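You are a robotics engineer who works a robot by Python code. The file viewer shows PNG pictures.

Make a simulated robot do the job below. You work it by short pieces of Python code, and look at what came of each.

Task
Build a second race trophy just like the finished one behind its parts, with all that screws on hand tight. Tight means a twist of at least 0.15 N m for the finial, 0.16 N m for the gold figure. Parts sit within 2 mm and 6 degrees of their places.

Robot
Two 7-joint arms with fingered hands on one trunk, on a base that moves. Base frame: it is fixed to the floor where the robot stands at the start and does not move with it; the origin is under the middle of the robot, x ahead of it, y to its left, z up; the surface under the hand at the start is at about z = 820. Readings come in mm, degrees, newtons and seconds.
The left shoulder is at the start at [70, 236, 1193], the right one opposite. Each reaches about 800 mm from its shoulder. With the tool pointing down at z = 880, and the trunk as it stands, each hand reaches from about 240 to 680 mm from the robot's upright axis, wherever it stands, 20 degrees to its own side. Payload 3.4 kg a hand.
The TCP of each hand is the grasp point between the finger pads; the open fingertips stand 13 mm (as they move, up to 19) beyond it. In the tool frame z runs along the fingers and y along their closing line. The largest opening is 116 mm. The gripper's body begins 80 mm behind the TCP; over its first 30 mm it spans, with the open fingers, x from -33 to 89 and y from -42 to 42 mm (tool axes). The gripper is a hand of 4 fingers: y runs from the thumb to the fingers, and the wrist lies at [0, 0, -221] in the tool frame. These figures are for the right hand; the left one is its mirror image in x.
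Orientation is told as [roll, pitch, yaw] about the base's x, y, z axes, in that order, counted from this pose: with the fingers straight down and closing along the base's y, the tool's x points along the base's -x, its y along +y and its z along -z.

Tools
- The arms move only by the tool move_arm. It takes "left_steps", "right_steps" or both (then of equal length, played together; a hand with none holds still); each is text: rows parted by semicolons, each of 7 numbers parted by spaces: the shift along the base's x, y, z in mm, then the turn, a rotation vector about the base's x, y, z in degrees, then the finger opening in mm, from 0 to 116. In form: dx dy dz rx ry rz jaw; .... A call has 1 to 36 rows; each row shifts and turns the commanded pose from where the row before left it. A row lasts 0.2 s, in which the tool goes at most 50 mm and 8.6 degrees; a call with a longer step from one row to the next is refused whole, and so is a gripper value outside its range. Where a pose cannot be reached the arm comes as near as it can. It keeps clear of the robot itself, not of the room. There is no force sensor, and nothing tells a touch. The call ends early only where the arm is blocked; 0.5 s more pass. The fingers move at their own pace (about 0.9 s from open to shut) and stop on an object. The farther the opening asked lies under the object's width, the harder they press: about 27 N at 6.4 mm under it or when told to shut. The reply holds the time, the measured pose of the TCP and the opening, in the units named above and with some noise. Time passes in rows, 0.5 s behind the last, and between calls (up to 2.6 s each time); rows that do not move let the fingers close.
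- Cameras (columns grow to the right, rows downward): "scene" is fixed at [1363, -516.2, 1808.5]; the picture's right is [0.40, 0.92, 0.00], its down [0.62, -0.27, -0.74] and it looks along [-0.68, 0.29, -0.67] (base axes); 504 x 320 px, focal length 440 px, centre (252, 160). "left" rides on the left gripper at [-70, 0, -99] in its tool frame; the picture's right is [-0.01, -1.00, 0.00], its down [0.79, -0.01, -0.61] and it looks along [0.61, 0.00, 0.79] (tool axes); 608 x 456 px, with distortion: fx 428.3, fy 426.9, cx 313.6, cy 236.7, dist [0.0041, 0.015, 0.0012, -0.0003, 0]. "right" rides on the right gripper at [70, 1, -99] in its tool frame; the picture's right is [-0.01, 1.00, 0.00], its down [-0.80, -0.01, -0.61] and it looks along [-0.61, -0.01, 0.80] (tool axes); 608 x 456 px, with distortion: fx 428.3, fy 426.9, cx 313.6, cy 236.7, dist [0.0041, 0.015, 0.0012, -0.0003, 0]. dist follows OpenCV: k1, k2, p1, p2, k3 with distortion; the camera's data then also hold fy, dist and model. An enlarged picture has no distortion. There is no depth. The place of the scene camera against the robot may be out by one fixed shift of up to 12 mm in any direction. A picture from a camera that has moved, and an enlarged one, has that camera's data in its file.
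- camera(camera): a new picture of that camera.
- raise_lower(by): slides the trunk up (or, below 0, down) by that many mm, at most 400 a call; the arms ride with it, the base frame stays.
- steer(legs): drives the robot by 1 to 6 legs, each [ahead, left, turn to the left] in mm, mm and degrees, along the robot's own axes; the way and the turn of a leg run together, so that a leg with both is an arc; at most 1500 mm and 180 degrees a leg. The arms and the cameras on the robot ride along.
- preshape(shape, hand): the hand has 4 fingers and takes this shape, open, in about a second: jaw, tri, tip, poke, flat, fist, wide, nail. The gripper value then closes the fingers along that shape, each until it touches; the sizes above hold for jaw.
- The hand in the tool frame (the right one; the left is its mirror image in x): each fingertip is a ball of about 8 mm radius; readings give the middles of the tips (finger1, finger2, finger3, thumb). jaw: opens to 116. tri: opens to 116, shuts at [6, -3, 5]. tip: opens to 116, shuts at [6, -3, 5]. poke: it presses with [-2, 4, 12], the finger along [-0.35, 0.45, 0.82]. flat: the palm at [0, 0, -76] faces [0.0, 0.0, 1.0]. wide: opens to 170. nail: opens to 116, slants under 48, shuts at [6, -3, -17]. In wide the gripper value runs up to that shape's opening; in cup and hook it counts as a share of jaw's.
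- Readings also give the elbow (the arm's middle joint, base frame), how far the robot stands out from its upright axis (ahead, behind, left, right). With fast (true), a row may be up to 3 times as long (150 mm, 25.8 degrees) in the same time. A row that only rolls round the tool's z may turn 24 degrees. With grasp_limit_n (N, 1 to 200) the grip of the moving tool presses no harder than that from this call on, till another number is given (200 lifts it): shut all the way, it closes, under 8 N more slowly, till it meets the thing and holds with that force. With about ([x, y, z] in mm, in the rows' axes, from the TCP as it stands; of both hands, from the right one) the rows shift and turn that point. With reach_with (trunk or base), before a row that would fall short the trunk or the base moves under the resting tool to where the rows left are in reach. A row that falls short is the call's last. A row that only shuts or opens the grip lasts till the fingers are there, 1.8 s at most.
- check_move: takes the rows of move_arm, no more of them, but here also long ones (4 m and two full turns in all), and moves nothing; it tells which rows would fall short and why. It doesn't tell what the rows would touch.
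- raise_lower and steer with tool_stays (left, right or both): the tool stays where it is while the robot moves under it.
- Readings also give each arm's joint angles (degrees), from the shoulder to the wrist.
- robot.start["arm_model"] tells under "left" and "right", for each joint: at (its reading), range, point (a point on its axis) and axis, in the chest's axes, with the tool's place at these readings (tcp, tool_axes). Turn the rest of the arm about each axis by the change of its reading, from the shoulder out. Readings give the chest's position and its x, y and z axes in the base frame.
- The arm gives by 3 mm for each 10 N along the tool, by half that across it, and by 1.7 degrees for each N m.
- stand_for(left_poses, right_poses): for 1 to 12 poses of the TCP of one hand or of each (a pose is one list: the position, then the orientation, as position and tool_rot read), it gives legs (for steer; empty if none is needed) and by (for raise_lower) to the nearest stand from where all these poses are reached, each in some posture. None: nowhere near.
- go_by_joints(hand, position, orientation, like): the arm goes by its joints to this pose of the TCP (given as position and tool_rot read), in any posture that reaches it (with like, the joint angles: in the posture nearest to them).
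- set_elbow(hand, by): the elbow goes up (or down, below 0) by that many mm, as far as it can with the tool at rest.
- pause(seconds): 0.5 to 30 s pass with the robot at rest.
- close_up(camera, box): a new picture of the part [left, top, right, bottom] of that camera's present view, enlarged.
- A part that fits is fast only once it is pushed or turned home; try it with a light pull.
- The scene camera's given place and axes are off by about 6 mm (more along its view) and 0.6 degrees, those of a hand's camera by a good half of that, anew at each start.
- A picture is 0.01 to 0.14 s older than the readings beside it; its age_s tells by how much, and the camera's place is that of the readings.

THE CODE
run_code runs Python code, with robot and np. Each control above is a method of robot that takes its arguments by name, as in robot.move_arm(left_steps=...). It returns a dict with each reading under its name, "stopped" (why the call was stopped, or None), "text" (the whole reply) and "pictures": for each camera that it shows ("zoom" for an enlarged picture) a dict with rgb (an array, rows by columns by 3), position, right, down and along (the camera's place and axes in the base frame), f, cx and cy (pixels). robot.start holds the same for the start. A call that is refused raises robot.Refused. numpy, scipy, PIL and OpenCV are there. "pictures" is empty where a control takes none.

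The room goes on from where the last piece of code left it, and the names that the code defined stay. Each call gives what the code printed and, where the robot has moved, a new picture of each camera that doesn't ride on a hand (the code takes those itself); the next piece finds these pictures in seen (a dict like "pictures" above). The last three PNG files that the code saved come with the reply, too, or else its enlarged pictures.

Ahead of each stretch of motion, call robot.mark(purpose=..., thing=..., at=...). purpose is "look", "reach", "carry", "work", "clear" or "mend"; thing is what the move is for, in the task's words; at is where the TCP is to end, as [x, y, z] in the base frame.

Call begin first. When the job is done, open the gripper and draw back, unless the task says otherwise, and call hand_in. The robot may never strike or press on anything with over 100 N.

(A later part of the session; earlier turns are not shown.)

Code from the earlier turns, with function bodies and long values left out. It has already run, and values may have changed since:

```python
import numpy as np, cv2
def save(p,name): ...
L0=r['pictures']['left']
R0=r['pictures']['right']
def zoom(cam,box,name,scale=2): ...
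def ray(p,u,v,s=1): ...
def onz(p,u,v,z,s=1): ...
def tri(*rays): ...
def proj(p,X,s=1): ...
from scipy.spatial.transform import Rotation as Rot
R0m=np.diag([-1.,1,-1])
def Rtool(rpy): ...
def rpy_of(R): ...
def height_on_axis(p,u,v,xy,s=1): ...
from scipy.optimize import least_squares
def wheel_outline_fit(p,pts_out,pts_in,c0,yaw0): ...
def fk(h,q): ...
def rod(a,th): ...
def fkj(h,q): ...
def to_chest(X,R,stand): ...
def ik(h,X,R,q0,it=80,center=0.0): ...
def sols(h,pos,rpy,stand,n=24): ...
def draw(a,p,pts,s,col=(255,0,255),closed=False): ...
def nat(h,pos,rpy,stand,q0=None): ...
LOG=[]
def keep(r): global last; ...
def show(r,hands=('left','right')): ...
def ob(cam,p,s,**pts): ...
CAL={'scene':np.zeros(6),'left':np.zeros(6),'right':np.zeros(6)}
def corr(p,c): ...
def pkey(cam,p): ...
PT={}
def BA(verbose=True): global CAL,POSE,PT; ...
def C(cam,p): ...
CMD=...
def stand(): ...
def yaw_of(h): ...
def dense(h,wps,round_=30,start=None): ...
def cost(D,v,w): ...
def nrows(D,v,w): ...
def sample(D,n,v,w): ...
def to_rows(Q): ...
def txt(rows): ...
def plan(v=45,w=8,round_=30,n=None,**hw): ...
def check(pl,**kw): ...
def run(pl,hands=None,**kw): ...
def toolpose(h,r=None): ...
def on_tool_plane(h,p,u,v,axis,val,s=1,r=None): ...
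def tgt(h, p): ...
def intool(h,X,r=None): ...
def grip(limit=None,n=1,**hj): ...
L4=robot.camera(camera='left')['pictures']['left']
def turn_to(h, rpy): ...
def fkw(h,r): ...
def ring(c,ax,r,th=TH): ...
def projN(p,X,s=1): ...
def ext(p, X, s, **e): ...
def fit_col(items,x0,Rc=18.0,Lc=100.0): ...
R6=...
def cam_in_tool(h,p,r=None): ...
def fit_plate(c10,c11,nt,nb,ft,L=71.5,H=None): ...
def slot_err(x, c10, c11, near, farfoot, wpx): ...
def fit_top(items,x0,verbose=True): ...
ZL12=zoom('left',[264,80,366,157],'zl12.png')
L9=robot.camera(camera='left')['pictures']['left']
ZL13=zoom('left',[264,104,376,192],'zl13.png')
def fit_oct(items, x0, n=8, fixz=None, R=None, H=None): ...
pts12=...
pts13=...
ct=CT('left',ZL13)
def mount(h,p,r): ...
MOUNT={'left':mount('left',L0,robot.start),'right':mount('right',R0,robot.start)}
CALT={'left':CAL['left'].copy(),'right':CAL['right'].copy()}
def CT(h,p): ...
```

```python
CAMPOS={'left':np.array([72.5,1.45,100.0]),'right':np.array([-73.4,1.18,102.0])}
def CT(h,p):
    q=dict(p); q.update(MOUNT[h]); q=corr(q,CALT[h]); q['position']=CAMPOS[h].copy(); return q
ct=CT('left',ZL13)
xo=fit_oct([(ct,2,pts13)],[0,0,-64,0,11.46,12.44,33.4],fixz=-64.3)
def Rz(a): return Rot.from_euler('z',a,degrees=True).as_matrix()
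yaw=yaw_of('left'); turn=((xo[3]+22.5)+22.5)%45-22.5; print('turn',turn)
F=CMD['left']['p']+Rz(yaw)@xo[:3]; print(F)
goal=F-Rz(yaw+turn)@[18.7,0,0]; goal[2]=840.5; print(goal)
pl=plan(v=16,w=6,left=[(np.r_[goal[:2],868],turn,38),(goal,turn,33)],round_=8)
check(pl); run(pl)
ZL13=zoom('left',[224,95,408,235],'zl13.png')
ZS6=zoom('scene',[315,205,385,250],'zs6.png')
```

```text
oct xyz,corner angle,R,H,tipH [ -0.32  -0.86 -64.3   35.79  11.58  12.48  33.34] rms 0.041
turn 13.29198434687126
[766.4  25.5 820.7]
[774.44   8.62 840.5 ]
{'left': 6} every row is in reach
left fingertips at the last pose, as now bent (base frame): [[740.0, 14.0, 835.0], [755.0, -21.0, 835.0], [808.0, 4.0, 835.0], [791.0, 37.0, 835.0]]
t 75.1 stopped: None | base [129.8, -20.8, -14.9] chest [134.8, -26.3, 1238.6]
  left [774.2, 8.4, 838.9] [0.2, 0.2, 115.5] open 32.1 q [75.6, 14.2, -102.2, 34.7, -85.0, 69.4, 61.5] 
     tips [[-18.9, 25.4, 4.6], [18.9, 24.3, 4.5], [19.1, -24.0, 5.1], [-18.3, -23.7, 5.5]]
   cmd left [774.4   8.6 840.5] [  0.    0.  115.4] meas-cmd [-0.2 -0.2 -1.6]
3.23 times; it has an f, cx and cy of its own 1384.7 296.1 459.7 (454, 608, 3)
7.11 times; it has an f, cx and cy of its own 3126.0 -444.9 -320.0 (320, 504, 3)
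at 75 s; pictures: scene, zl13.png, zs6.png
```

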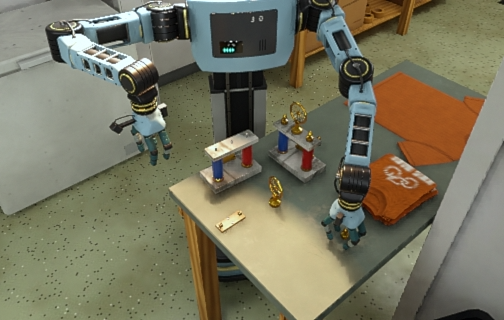

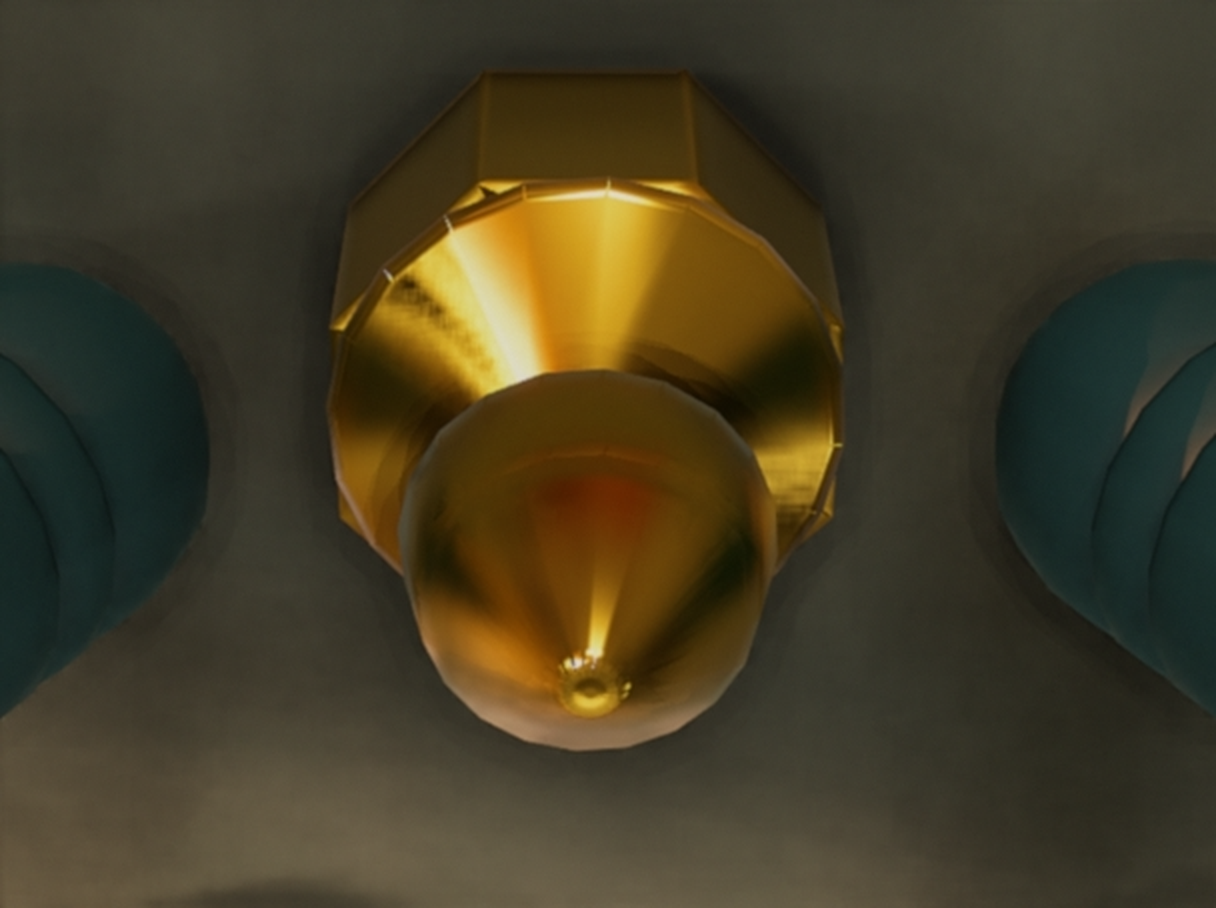

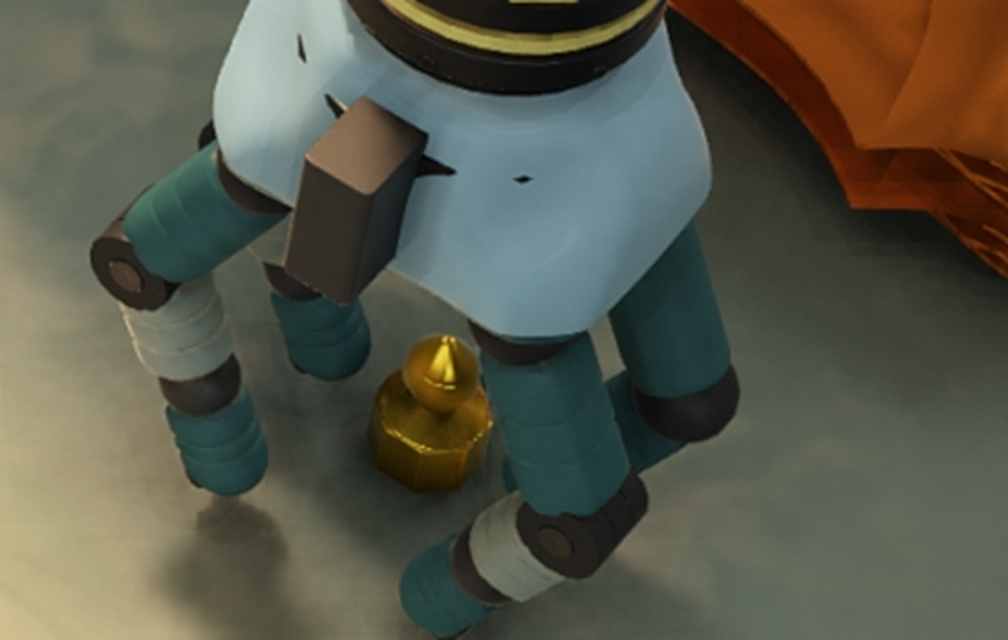

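```python
ct=CT('left',ZL13)
pts=[(483,71,0),(688,70,0),(349,209,0),(823,209,0),(477,180,1),(697,181,1),(330,328,1),(845,328,1),(340,516,1),(834,516,1),(592,686,'tip')]
xo=fit_oct([(ct,2,pts)],[18,0,-18,0,11.5,12.44,33.4],R=11.5,H=12.44)
cw=corr(ZL13,CAL['left']); cs=C('scene',ZS6)
print('tips world',tri(ray(cs,329,340,2),ray(cw,20,455,2)),'finial tip',tri(ray(cs,447,339,2),ray(cw,592,686,2)))
print([onz(ct,u,v,-5,2) for u,v in((210,452),(996,445))])
```

```text
oct xyz,corner angle,R,H,tipH [ 18.76   0.81 -18.14  22.49  11.5   12.44  33.04] rms 0.042
tips world (array([744.4,  14.8, 834.3]), array([0.4, 0.4])) finial tip (array([765.7,  25.4, 853.3]), array([0.2, 0.2]))
[array([17.85, 16.7 , -5.  ]), array([ 18.12, -16.4 ,  -5.  ])]
at 75 s; pictures: none, as the robot has not moved
```

```python
d=Rz(115.4)@[0.3,0.5,0]
run({'left':np.array([[d[0],d[1],-3,0,0,0,30],[0,0,-1.6,0,0,0,27],[0,0,0,0,0,0,0]],float)},grasp_limit_n=20)
ZL13=zoom('left',[224,95,408,235],'zl13.png')
L9=robot.camera(camera='left')['pictures']['left']; save(L9,'l9.png')
ZS6=zoom('scene',[315,205,385,250],'zs6.png')
```

```text
t 78.1 stopped: None | base [129.8, -20.8, -14.9] chest [134.9, -26.4, 1238.6]
  left [773.9, 8.7, 834.6] [0.2, 0.2, 115.4] open 12.8 q [75.2, 14.0, -102.2, 34.4, -85.0, 69.0, 61.3] 
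     tips [[-18.9, 15.4, 4.3], [19.3, 5.7, 4.3], [19.1, -3.5, 4.7], [-18.2, -16.3, 3.4]]
   cmd left [773.9   8.7 835.9] [  0.    0.  115.4] meas-cmd [ 0.   0.  -1.3]
3.23 times; it has an f, cx and cy of its own 1384.7 296.1 459.7 (454, 608, 3)
7.11 times; it has an f, cx and cy of its own 3126.0 -444.9 -320.0 (320, 504, 3)
at 78 s; pictures: scene, zl13.png, l9.png, zs6.png
```

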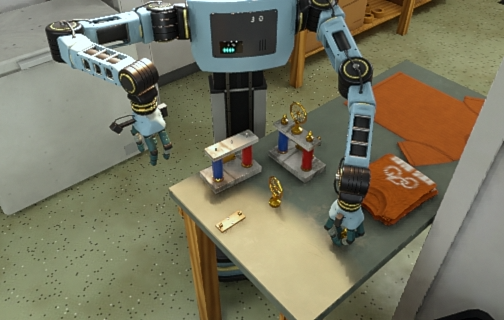

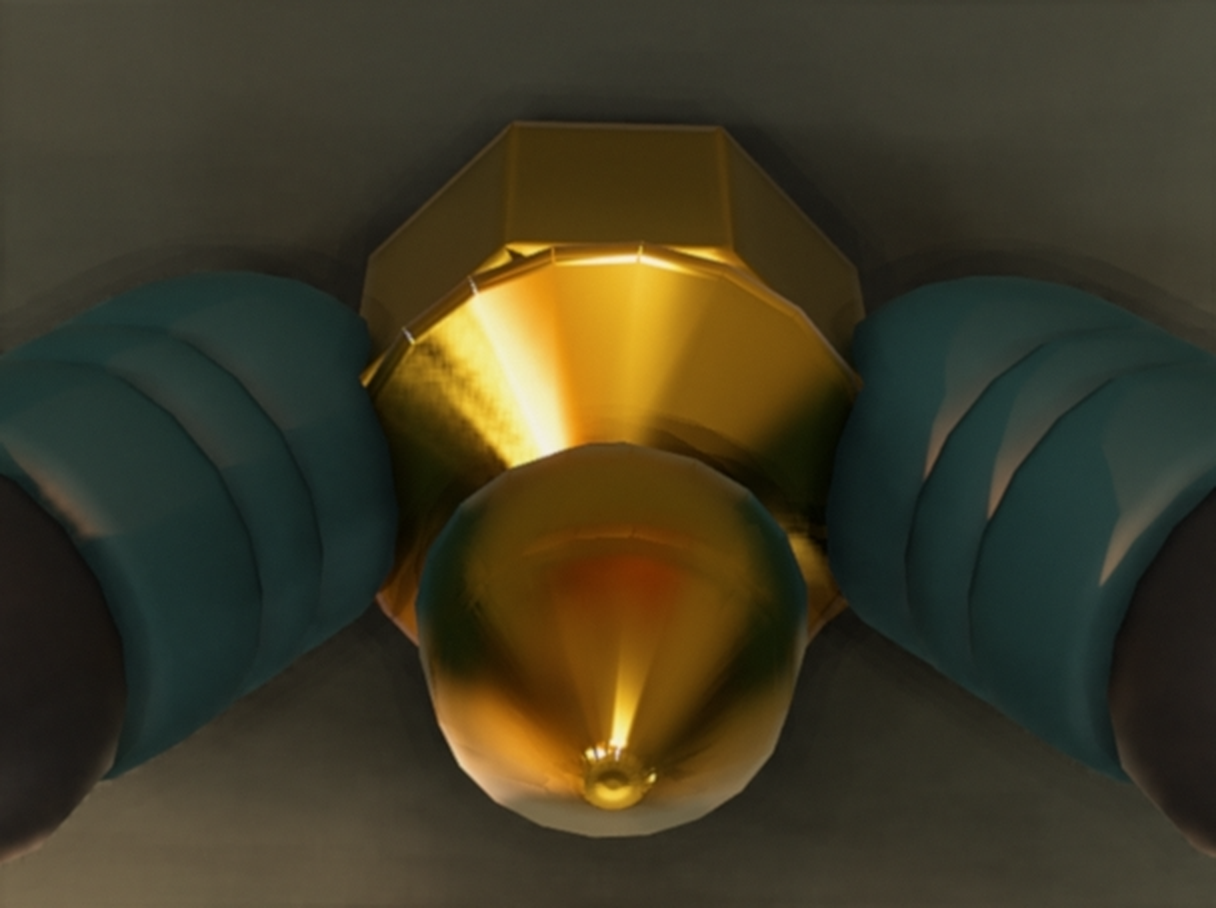

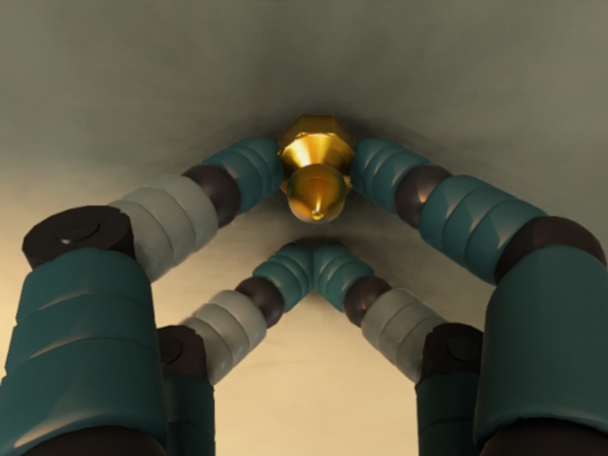

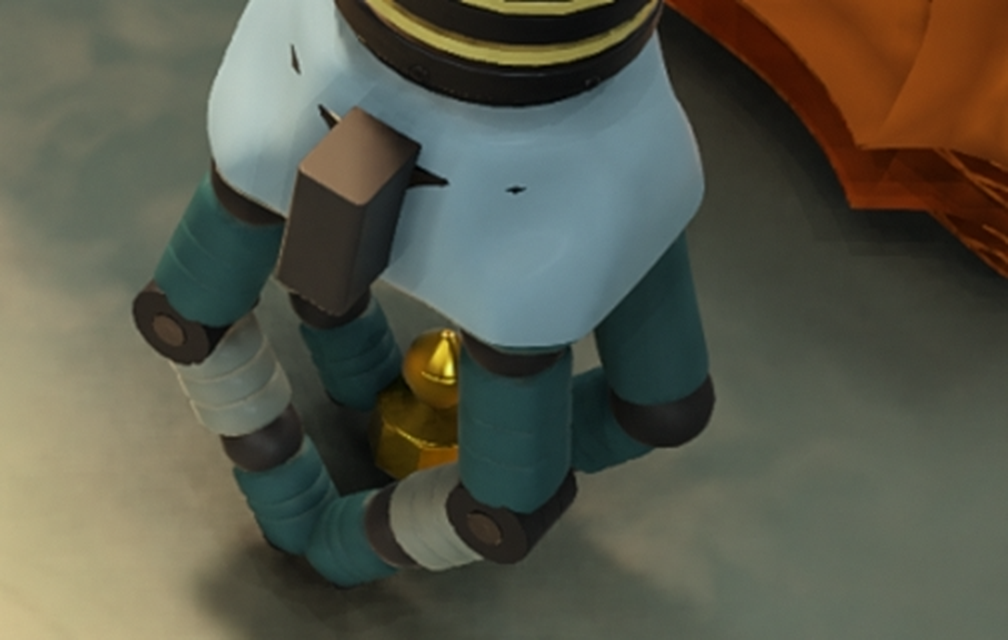

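```python
pL=CMD['left']['p']; y0=yaw_of('left'); y1=138
goal=PT['rRt']-Rz(y1)@[18.7,0,0]+[1.0,0,0]; goal[2]=1000
pl=plan(v=45,left=[(pL+[-3,-2,75],2,0),([640,-90,1010],(y1-y0)*0.5,0),(goal+[0,0,28],y1-y0,0),(goal,y1-y0,0)],round_=[45,70,20])
rows=pl['left']; f=rows[0].copy(); pl['left']=np.vstack([f*0.3,f*0.7,rows[1:]])
r=check(pl); print((np.cumsum(pl['left'][:,:3],0)+pL).round(0))
if 'fall short' not in r['text']:
    robot.mark(purpose='carry',thing='finial',at=[float(goal[0]),float(goal[1]),980])
    run(pl)
    ZL13=zoom('left',[224,60,408,235],'zl13.png')
    ZR12=zoom('right',[255,310,385,430],'zr12.png')
    ZS5=zoom('scene',[196,120,256,170],'zs5.png')
```

```text
{'left': 15} every row is in reach
left fingertips at the last pose, as now bent (base frame): [[420.0, -236.0, 995.0], [454.0, -255.0, 995.0], [461.0, -247.0, 995.0], [441.0, -214.0, 996.0]]
[[ 774.    9.  842.]
 [ 773.    8.  857.]
 [ 768.    4.  897.]
 [ 747.  -11.  929.]
 [ 718.  -32.  951.]
 [ 690.  -53.  972.]
 [ 660.  -75.  992.]
 [ 629.  -98. 1006.]
 [ 597. -123. 1014.]
 [ 564. -148. 1017.]
 [ 531. -173. 1020.]
 [ 498. -198. 1023.]
 [ 465. -223. 1026.]
 [ 445. -238. 1015.]
 [ 445. -238. 1000.]]
t 82.5 stopped: None | base [129.8, -20.8, -14.9] chest [133.4, -27.1, 1235.8]
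  left [446.2, -236.9, 997.3] [0.2, 0.1, 138.0] open 12.9 q [97.7, -6.0, -99.3, 87.2, -81.9, 80.1, 154.8] 
     tips [[-19.3, 15.5, 3.4], [19.3, 5.7, 4.3], [19.1, -3.5, 4.7], [-18.2, -16.3, 3.4]]
   cmd left [ 445.2 -237.7 1000. ] [  0.   0. 138.] meas-cmd [ 1.   0.8 -2.7]
2.59 times; it has an f, cx and cy of its own 1107.9 297.7 458.6 (454, 608, 3)
3.79 times; it has an f, cx and cy of its own 1623.0 279.7 -278.3 (454, 608, 3)
6.40 times; it has an f, cx and cy of its own 2813.4 418.4 256.0 (320, 504, 3)
at 83 s; pictures: scene, zl13.png, zr12.png, zs5.png
```

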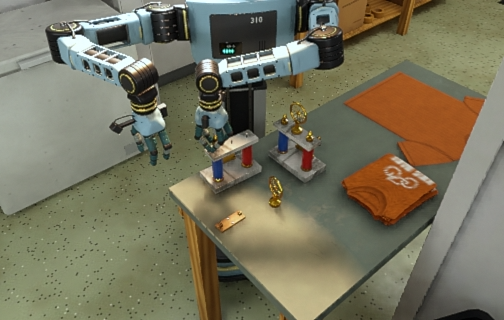

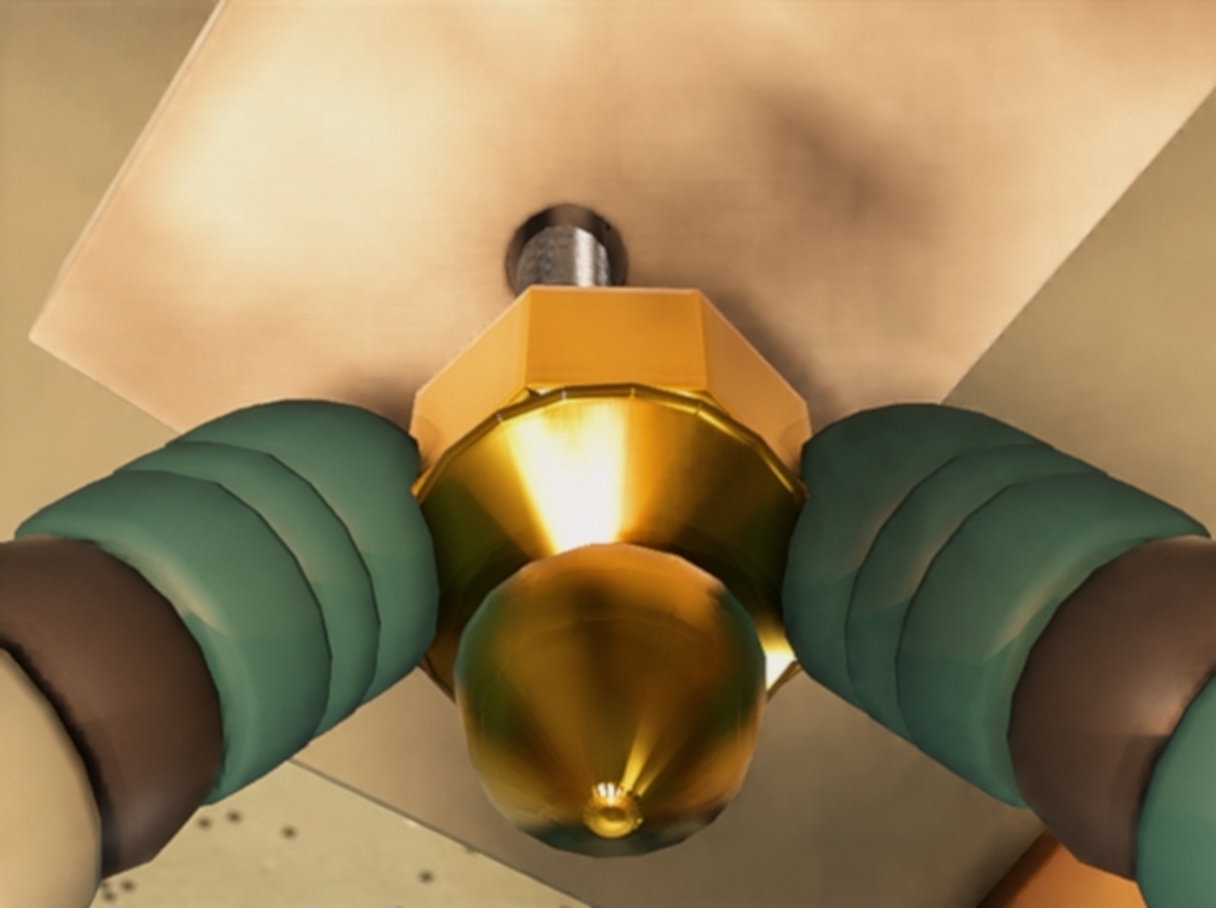

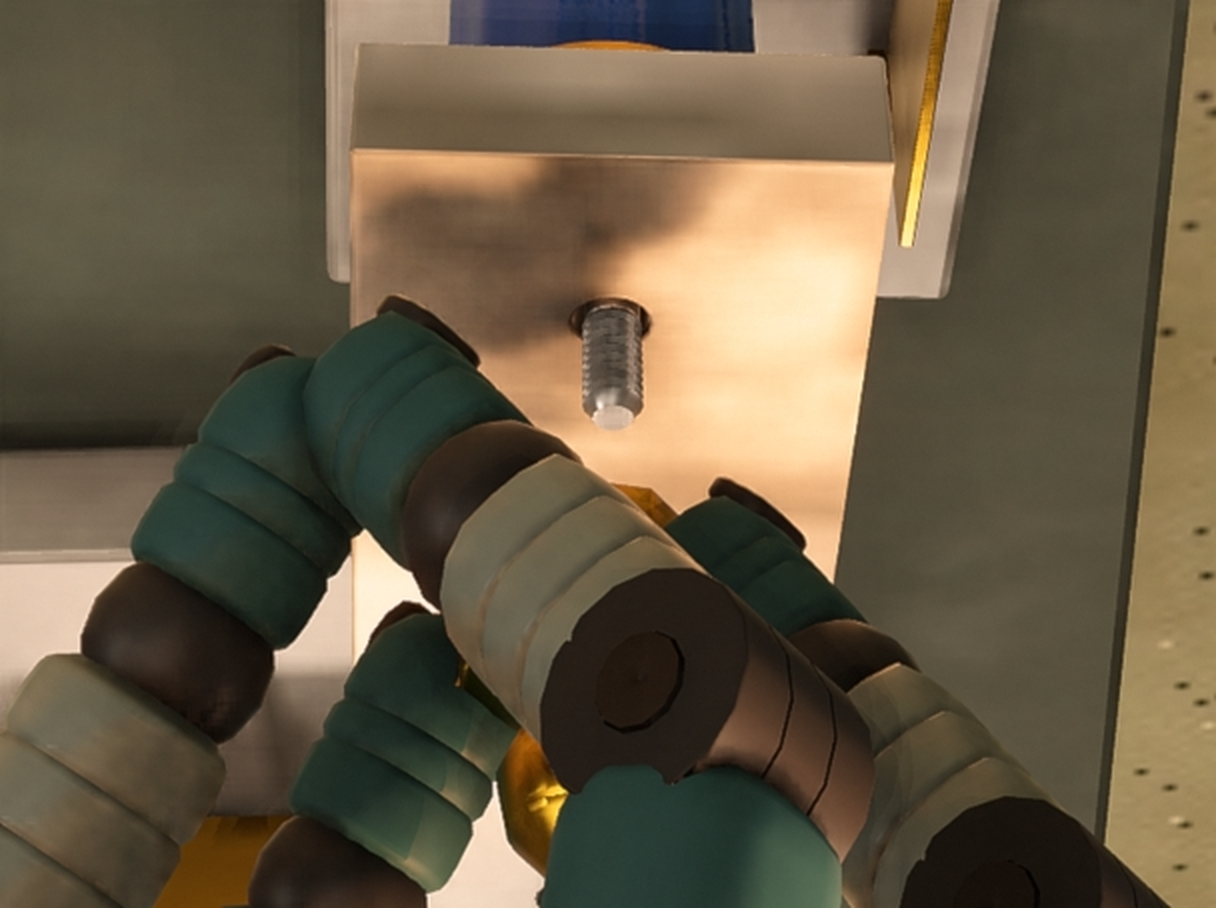

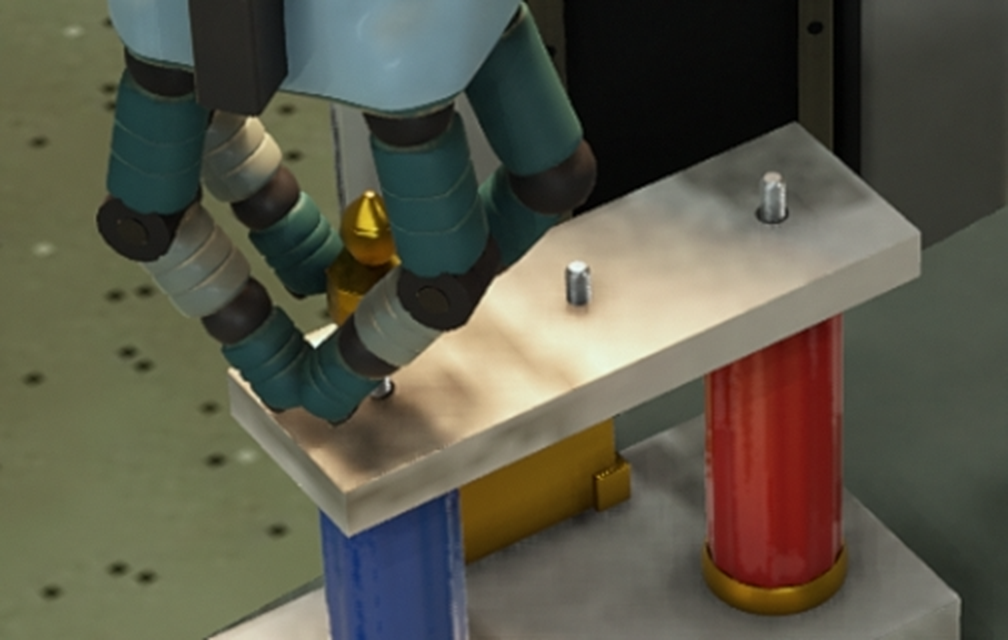

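```python
def fit_fin(ct,pts,x0=(18.7,0,-13.5,22.5,0,0),R=11.5,H=12.44,T=33.1,n=8):
    def res(x):
        Rm=Rot.from_rotvec([x[4],x[5],0],degrees=True).as_matrix(); out=[]
        for u,v,lv in pts:
            if lv=='tip': X=np.array([[0,0,T]])
            else: a=np.radians(x[3])+np.arange(n)*2*np.pi/n; X=np.c_[R*np.cos(a),R*np.sin(a),np.full(n,lv*H)]
            uv,z=projN(ct,X@Rm.T+x[:3],2); i=np.argmin(np.linalg.norm(uv-[u,v],axis=1)); out+=list((uv[i]-[u,v])/2/ct['f']*z[i])
        return out
    r=least_squares(res,x0); print('finial bottom xyz, corner, tilt x,y',r.x.round(2),'rms',np.sqrt(np.mean(r.fun**2)).round(3)); return r.x
def plane_z(ct,e1,e2,width=51.6):
    from scipy.optimize import brentq
    def f(z):
        a,b=[onz(ct,*q,z,2) for q in e1]; d=(b-a)/np.linalg.norm(b-a); return np.mean([np.linalg.norm(np.cross(onz(ct,*q,z,2)-a,d)) for q in e2])-width
    return brentq(f,-120,40)
ct=CT('left',ZL13)
xf=fit_fin(ct,[(529,286,0),(699,290,0),(415,394,0),(806,402,0),(524,383,1),(709,388,1),(412,492,1),(808,498,1),(611,813,'tip')])
zp=plane_z(ct,[(220,0),(29,338)],[(1216,85),(942,403)]); print('plate z',zp)
for z in (zp,zp-1): 
    hole=onz(ct,566,262,z,2); rodn=onz(ct,566,226,z,2); print('hole',hole,'rod',rodn-[3,0,0],'corner dist',np.linalg.norm(onz(ct,29,338,z,2)-hole))
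print('finial tip world',tri(ray(C('scene',ZS5),369,192,2),ray(corr(ZL13,CAL['left']),611,813,2)),PT['rRt'], proj(C('scene',ZS5),PT['rRt']+[0,0,48.6],2), proj(C('scene',ZS5),PT['rLt'],2))
```

```text
finial bottom xyz, corner, tilt x,y [ 17.14  -0.21 -15.49  21.31  -0.45  -1.14] rms 0.249
plate z -36.73374298970782
hole [ 21.07   2.25 -36.73] rod [ 20.37   2.24 -36.73] corner dist 35.008834623224345
hole [ 20.69   2.26 -37.73] rod [ 20.01   2.24 -37.73] corner dist 35.26487116444489
finial tip world (array([ 432.2, -224.3, 1016.7]), array([0., 0.])) [ 430.26 -225.15  968.87] [362.38 185.31] [771.48 177.89]
at 83 s; pictures: none, as the robot has not moved
```

```python
xf=fit_fin(ct,[(529,286,0),(699,290,0),(415,394,0),(806,402,0),(524,383,1),(709,388,1),(611,813,'tip')])
xf=fit_oct([(ct,2,[(529,286,0),(699,290,0),(415,394,0),(806,402,0),(524,383,1),(709,388,1),(611,813,'tip')])],[18,0,-13,0,11.5,12.44,33.4],R=11.5,H=12.44)
for z in (-39,-40.3,-41.5): 
    hole=onz(ct,566,262,z,2); rodn=onz(ct,566,226,z,2); print('hole',hole,'rod',rodn-[3,0,0],'corner dist',np.linalg.norm(onz(ct,29,338,z,2)-hole),'hole dia',np.linalg.norm(onz(ct,504,262,z,2)-onz(ct,627,262,z,2)))
print([onz(ct,*q,-40.3,2) for q in [(220,0),(29,338),(1216,85),(942,403),(590,908)]])
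```

```text
finial bottom xyz, corner, tilt x,y [ 18.15  -0.17 -12.67  21.21  -0.44  -0.21] rms 0.04
oct xyz,corner angle,R,H,tipH [ 18.14  -0.07 -12.62  20.91  11.5   12.44  33.22] rms 0.064
hole [ 20.21   2.27 -39.  ] rod [ 19.56   2.25 -39.  ] corner dist 35.58907922965638 hole dia 7.904363839410105
hole [ 19.72   2.27 -40.3 ] rod [ 19.09   2.26 -40.3 ] corner dist 35.9219267332431 hole dia 7.9782895443830055
hole [ 19.27   2.28 -41.5 ] rod [ 18.66   2.27 -41.5 ] corner dist 36.229170582707745 hole dia 8.046528656665682
[array([ 35.95,  23.07, -40.3 ]), array([ 14.6 ,  37.83, -40.3 ]), array([ 30.93, -38.05, -40.3 ]), array([  9.94, -23.09, -40.3 ]), array([-32.65,   0.7 , -40.3 ])]
at 83 s; pictures: none, as the robot has not moved
```

```python
d=Rz(138)@[1.0,2.1,0]
run({'left':np.array([[d[0]*.65,d[1]*.65,-7,0,0,0,0],[d[0]*.35,d[1]*.35,-5,0,0,0,0]],float)})
ZL13=zoom('left',[160,20,480,260],'zl13.png')
ZR12=zoom('right',[255,310,385,430],'zr12.png')
ZS5=zoom('scene',[196,120,256,170],'zs5.png')
```

```text
t 83.5 stopped: None | base [129.8, -20.8, -14.9] chest [133.0, -27.0, 1243.3]
  left [443.5, -238.2, 985.7] [0.1, 0.0, 138.0] open 12.9 q [96.1, -6.9, -101.2, 86.8, -83.3, 78.2, 155.3] 
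     tips [[-19.3, 15.5, 3.4], [19.3, 5.7, 4.3], [19.1, -3.5, 4.7], [-18.2, -16.3, 3.4]]
   cmd left [ 443.  -238.6  988. ] [  0.   0. 138.] meas-cmd [ 0.5  0.4 -2.3]
1.89 times; it has an f, cx and cy of its own 808.3 291.7 410.1 (454, 608, 3)
3.79 times; it has an f, cx and cy of its own 1623.0 279.7 -278.3 (454, 608, 3)
6.40 times; it has an f, cx and cy of its own 2813.4 418.4 256.0 (320, 504, 3)
at 84 s; pictures: scene, zl13.png, zr12.png, zs5.png
```

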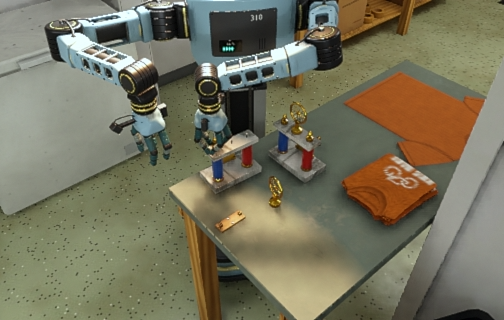

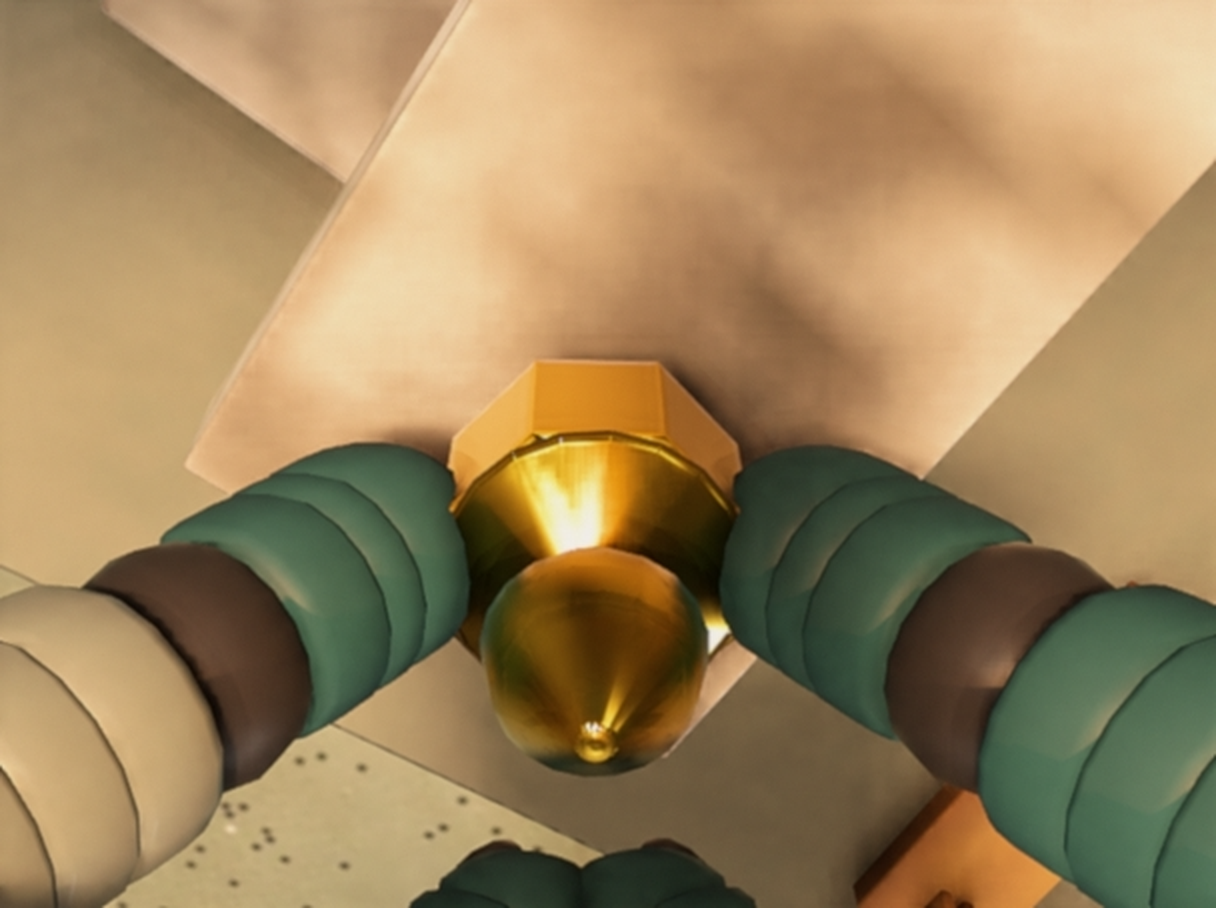

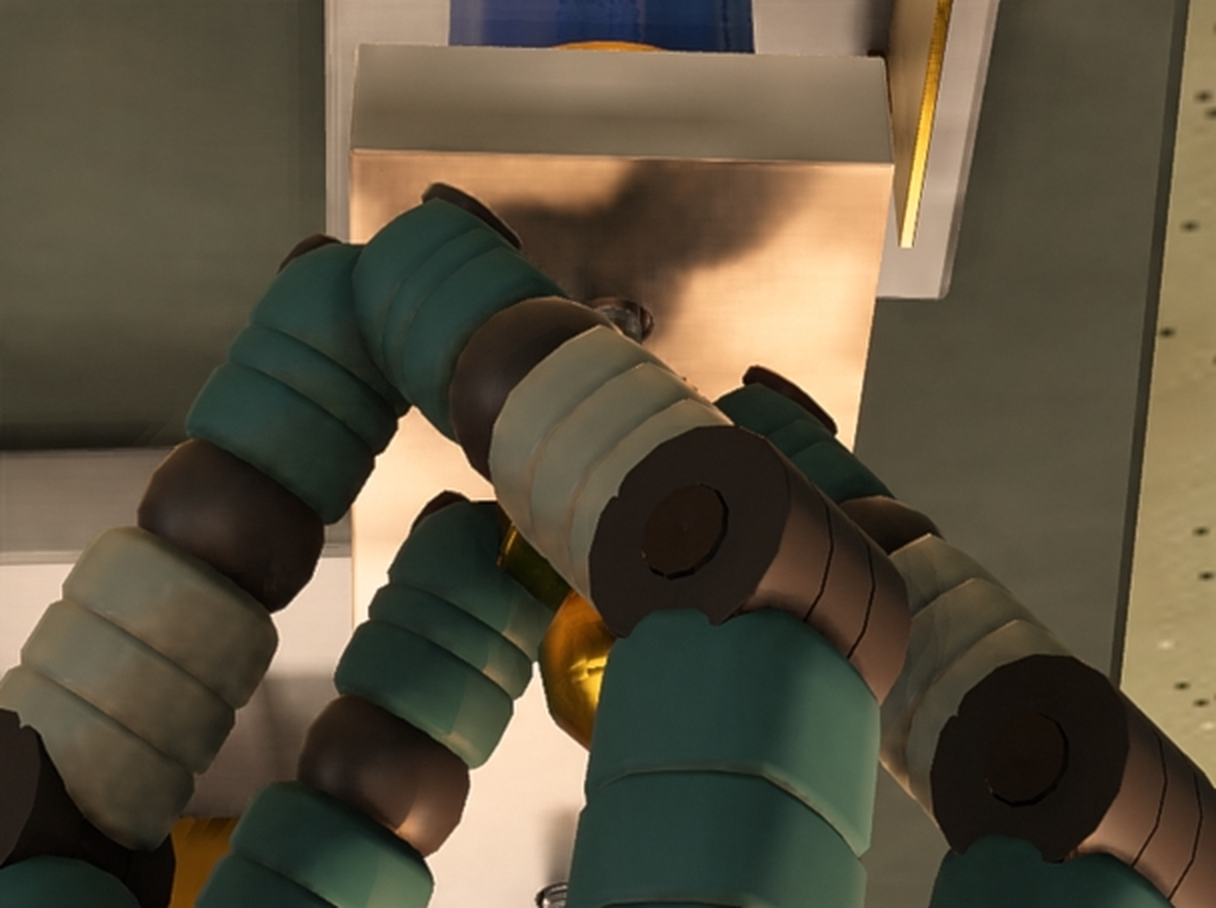

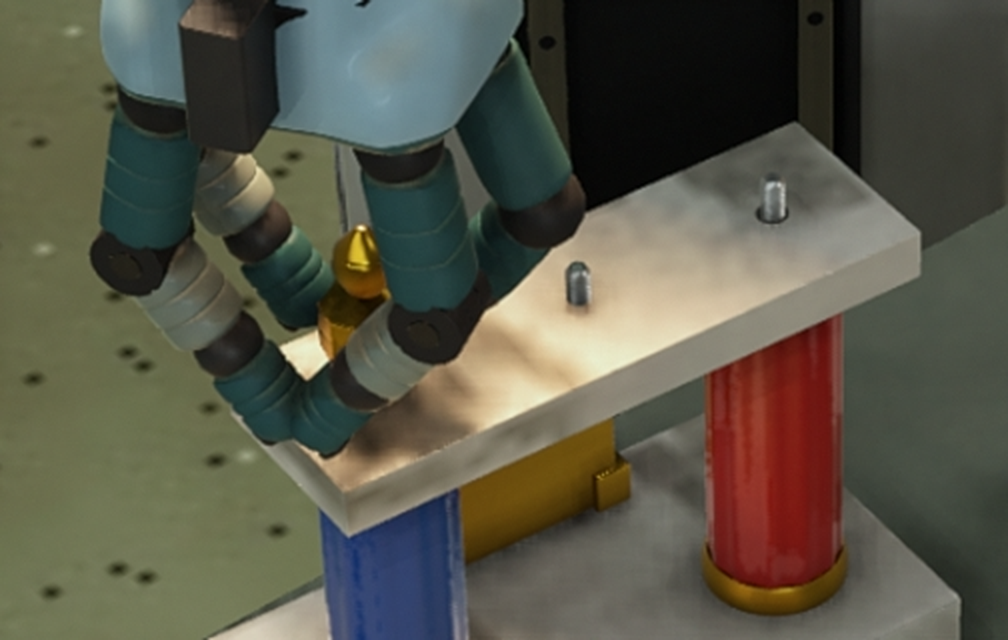

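```python
ct=CT('left',ZL13)
for z in (-27,-28,-29):
    a=onz(ct,186,467,z,2); b=onz(ct,666,757,z,2); print(z,np.linalg.norm(a-b).round(2),'rod',a+[19.2-14.6,2.26-37.83,0], 'edge pts',onz(ct,1216,160,z,2),onz(ct,922,477,z,2))
print(proj(C('scene',ZS5),PT['rRt']+[0,0,36.0],2), tri(ray(C('scene',ZS5),361,227,2),ray(corr(ZL13,CAL['left']),595,741,2)))
```

```text
-27 51.15 rod [ 18.56  -1.59 -27.  ] edge pts [ 38.77 -47.24 -27.  ] [ 12.96 -28.33 -27.  ]
-28 51.55 rod [ 18.1   -1.34 -28.  ] edge pts [ 38.51 -47.62 -28.  ] [ 12.49 -28.57 -28.  ]
-29 51.96 rod [ 17.64  -1.08 -29.  ] edge pts [ 38.24 -48.   -29.  ] [ 12.02 -28.8  -29.  ]
[365.58 229.23] (array([ 428.5, -226.3, 1004.7]), array([0.7, 0.7]))
at 84 s; pictures: none, as the robot has not moved
```

```python
d=Rz(138)@[0.0,-0.95,0]
robot.mark(purpose='work',thing='finial',at=[443,-238,978])
run({'left':np.array([[d[0],d[1],-1,0,0,0,0],[0,0,-1.5,0,0,0,0],[0,0,-1.5,0,0,0,0],[0,0,-1.5,0,0,0,0]],float)})
ZL13=zoom('left',[160,20,480,260],'zl13.png')
ZS5=zoom('scene',[196,120,256,170],'zs5.png')
print(fkw('left',last)[0],fkw('left',LOG[-2])[0],fkj('left',np.array(last['left_joint angles']))[0],fkj('left',np.array(LOG[-2]['left_joint angles']))[0])
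```

```text
t 84.7 stopped: None | base [129.8, -20.8, -14.9] chest [132.9, -27.0, 1243.4]
  left [442.5, -236.9, 981.8] [0.2, 0.1, 138.0] open 12.9 q [95.8, -6.7, -101.6, 87.2, -83.6, 77.8, 155.6] 
     tips [[-19.3, 15.5, 3.4], [19.3, 5.7, 4.3], [19.1, -3.5, 4.7], [-18.2, -16.3, 3.4]]
   cmd left [ 443.6 -237.8  982.5] [  0.   0. 138.] meas-cmd [-1.1  0.9 -0.7]
1.89 times; it has an f, cx and cy of its own 808.3 291.7 410.1 (454, 608, 3)
6.40 times; it has an f, cx and cy of its own 2813.4 418.4 256.0 (320, 504, 3)
[ 438.92 -235.76  983.86] [ 439.58 -237.38  987.64] [ 350.27 -122.96 -258.39] [ 351.24 -124.36 -254.51]
at 85 s; pictures: scene, zl13.png, zs5.png
```

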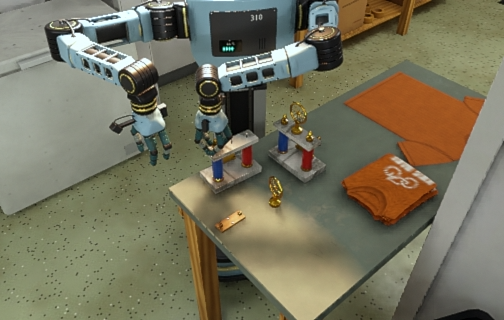

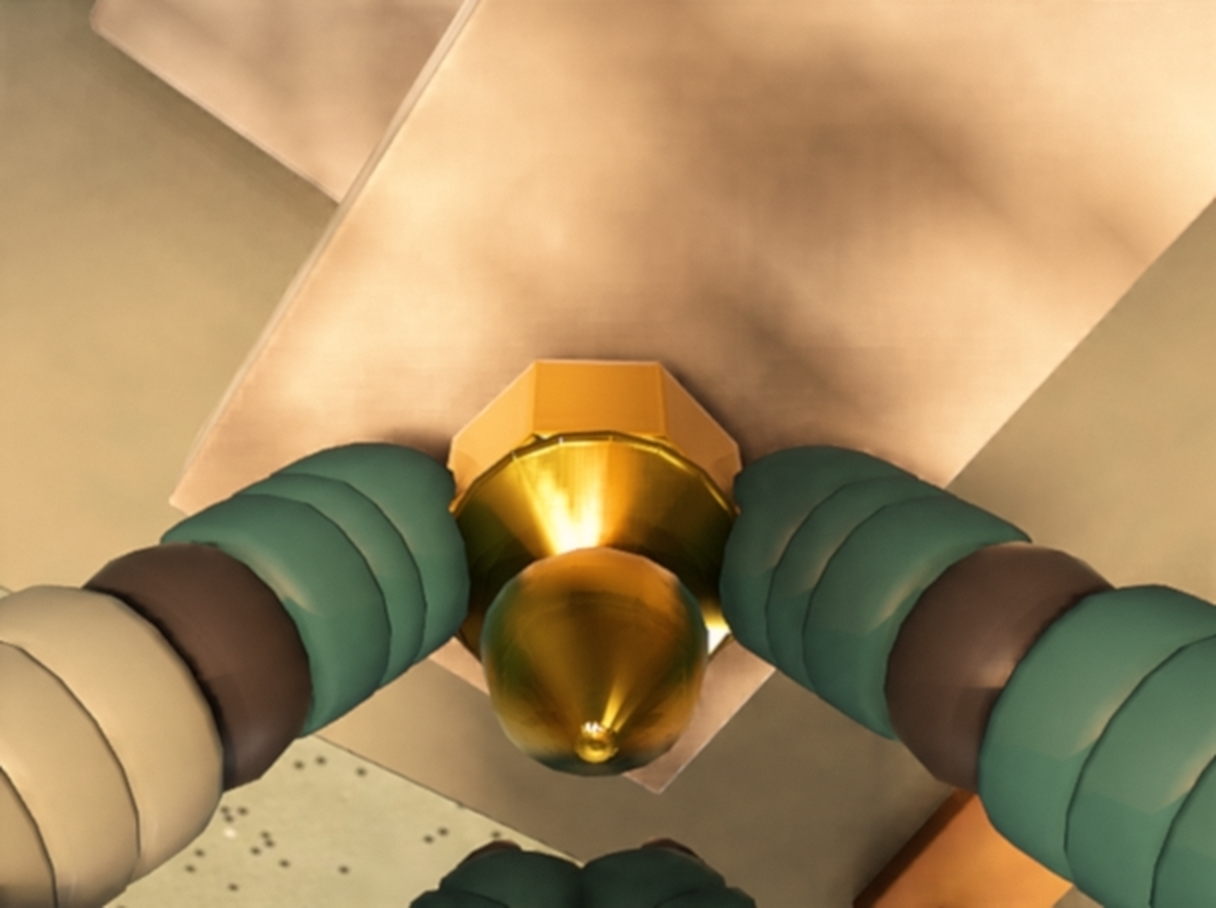

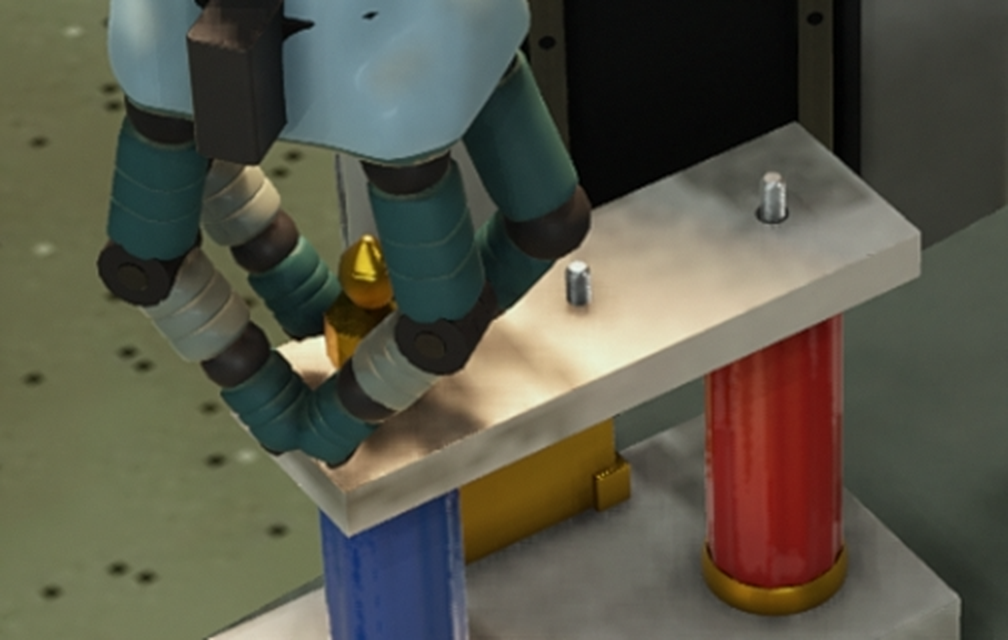

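```python
from scipy.optimize import brentq
def rod_from_corners(ct,a_uv,b_uv,fin=(18.15,-0.1,-12.65)):
    z=brentq(lambda z: np.linalg.norm(onz(ct,*a_uv,z,2)-onz(ct,*b_uv,z,2))-51.6,-80,30)
    a=onz(ct,*a_uv,z,2); b=onz(ct,*b_uv,z,2); e=(b-a)/np.linalg.norm(b-a); n=np.array([-e[1],e[0],0])
    return z,a,e,n
ct=CT('left',ZL13)
z,a,e,n=rod_from_corners(ct,(169,502),(659,794)); print(z,a+[4.6,-35.57,0],e, 'gap to plate',-12.65-z)
print(proj(C('scene',ZS5),PT['rRt']+[0,0,32.0],2), tri(ray(C('scene',ZS5),366.5,237,2),ray(corr(ZL13,CAL['left']),595,741,2)))
```

```text
-23.75359052072975 [ 16.92  -0.55 -23.75] [-0.59 -0.81 -0.  ] gap to plate 11.103590520729751
[366.59 243.05] (array([ 429.4, -225.1, 1002. ]), array([0.2, 0.2]))
at 85 s; pictures: none, as the robot has not moved
```

```python
d=Rz(138)@[-0.7,-0.2,0]
run({'left':np.array([[d[0],d[1],-1.2,0,0,0,0],[0,0,-1.3,0,0,0,0],[0,0,-1.0,0,0,0,0]],float)})
ZL13=zoom('left',[160,20,480,300],'zl13.png')
ZS5=zoom('scene',[196,120,256,170],'zs5.png')
print(fkj('left',np.array(last['left_joint angles']))[0])
```

```text
t 85.7 stopped: None | base [129.8, -20.8, -14.9] chest [133.0, -27.0, 1243.4]
  left [443.4, -237.6, 976.8] [0.2, 0.1, 138.0] open 12.9 q [95.4, -6.8, -102.1, 86.9, -84.0, 77.4, 155.4] 
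     tips [[-19.3, 15.5, 3.4], [19.3, 5.7, 4.3], [19.1, -3.5, 4.7], [-18.2, -16.3, 3.4]]
   cmd left [ 444.3 -238.2  979. ] [  0.   0. 138.] meas-cmd [-0.9  0.6 -2.2]
1.62 times; it has an f, cx and cy of its own 693.0 293.5 351.6 (454, 608, 3)
6.40 times; it has an f, cx and cy of its own 2813.4 418.4 256.0 (320, 504, 3)
[ 351.66 -122.62 -263.02]
at 86 s; pictures: scene, zl13.png, zs5.png
```

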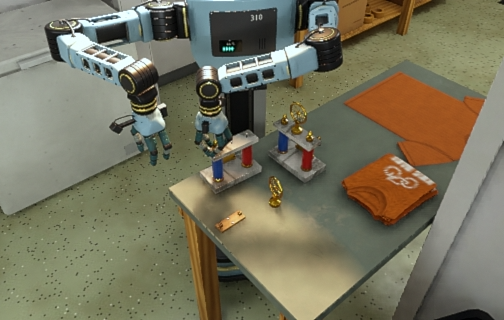

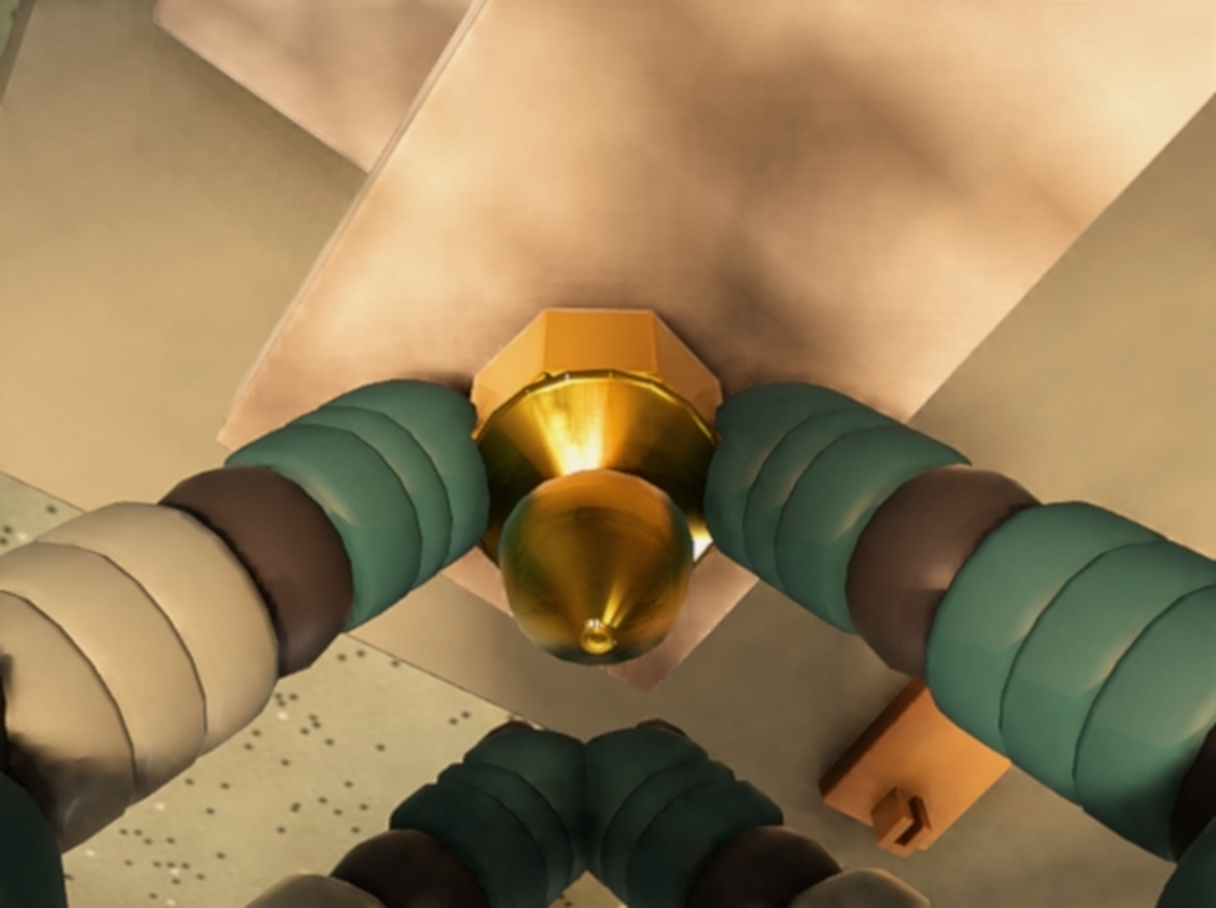

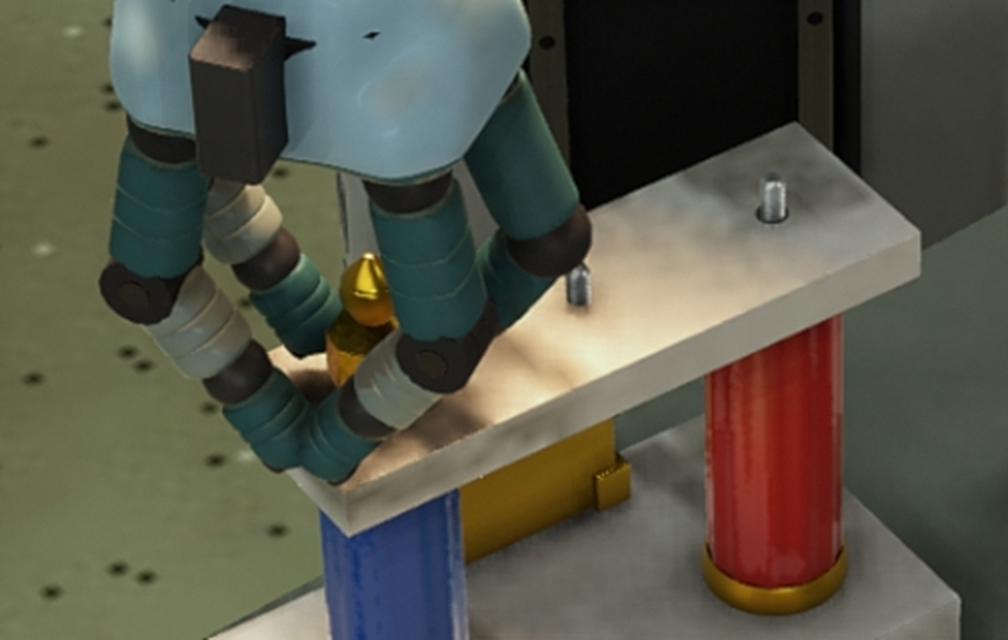

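```python
ct=CT('left',ZL13)
z,a,e,n=rod_from_corners(ct,(216,441),(649,692)); print(z,a+[4.6,-35.57,0],e, 'gap to plate',-12.65-z)
xf=fit_fin(ct,[(545,308,0),(652,310,0),(474,375,0),(719,380,0),(542,368,1),(657,371,1),(596.5,636,'tip')])
print(tri(ray(C('scene',ZS5),369,254,2),ray(corr(ZL13,CAL['left']),596.5,636,2)))
# is a full stroke about the finial's axis in reach?
AX=np.array([18.15,-0.1,0.])
def about(h,ax=None): return [float(v) for v in Rz(yaw_of(h))@(AX if ax is None else ax)]
r=robot.check_move(left_steps='0 0 0 0 0 -100 0; 0 0 0 0 0 -100 0; 0 0 0 0 0 -100 0; 0 0 0 0 0 -15 0',about=about('left')); print(r['text'])
```

```text
-20.450969677053138 [ 17.43   0.21 -20.45] [-0.58 -0.82  0.  ] gap to plate 7.800969677053137
finial bottom xyz, corner, tilt x,y [ 18.18  -0.18 -12.75  21.35  -0.52  -0.08] rms 0.044
(array([ 430.3, -224.9,  997.7]), array([0.1, 0.1]))
every row is in reach
left fingertips at the last pose, as now bent (base frame): [[430.0, -241.0, 975.0], [467.0, -230.0, 974.0], [467.0, -220.0, 974.0], [429.0, -210.0, 975.0]]
at 86 s; pictures: scene
```

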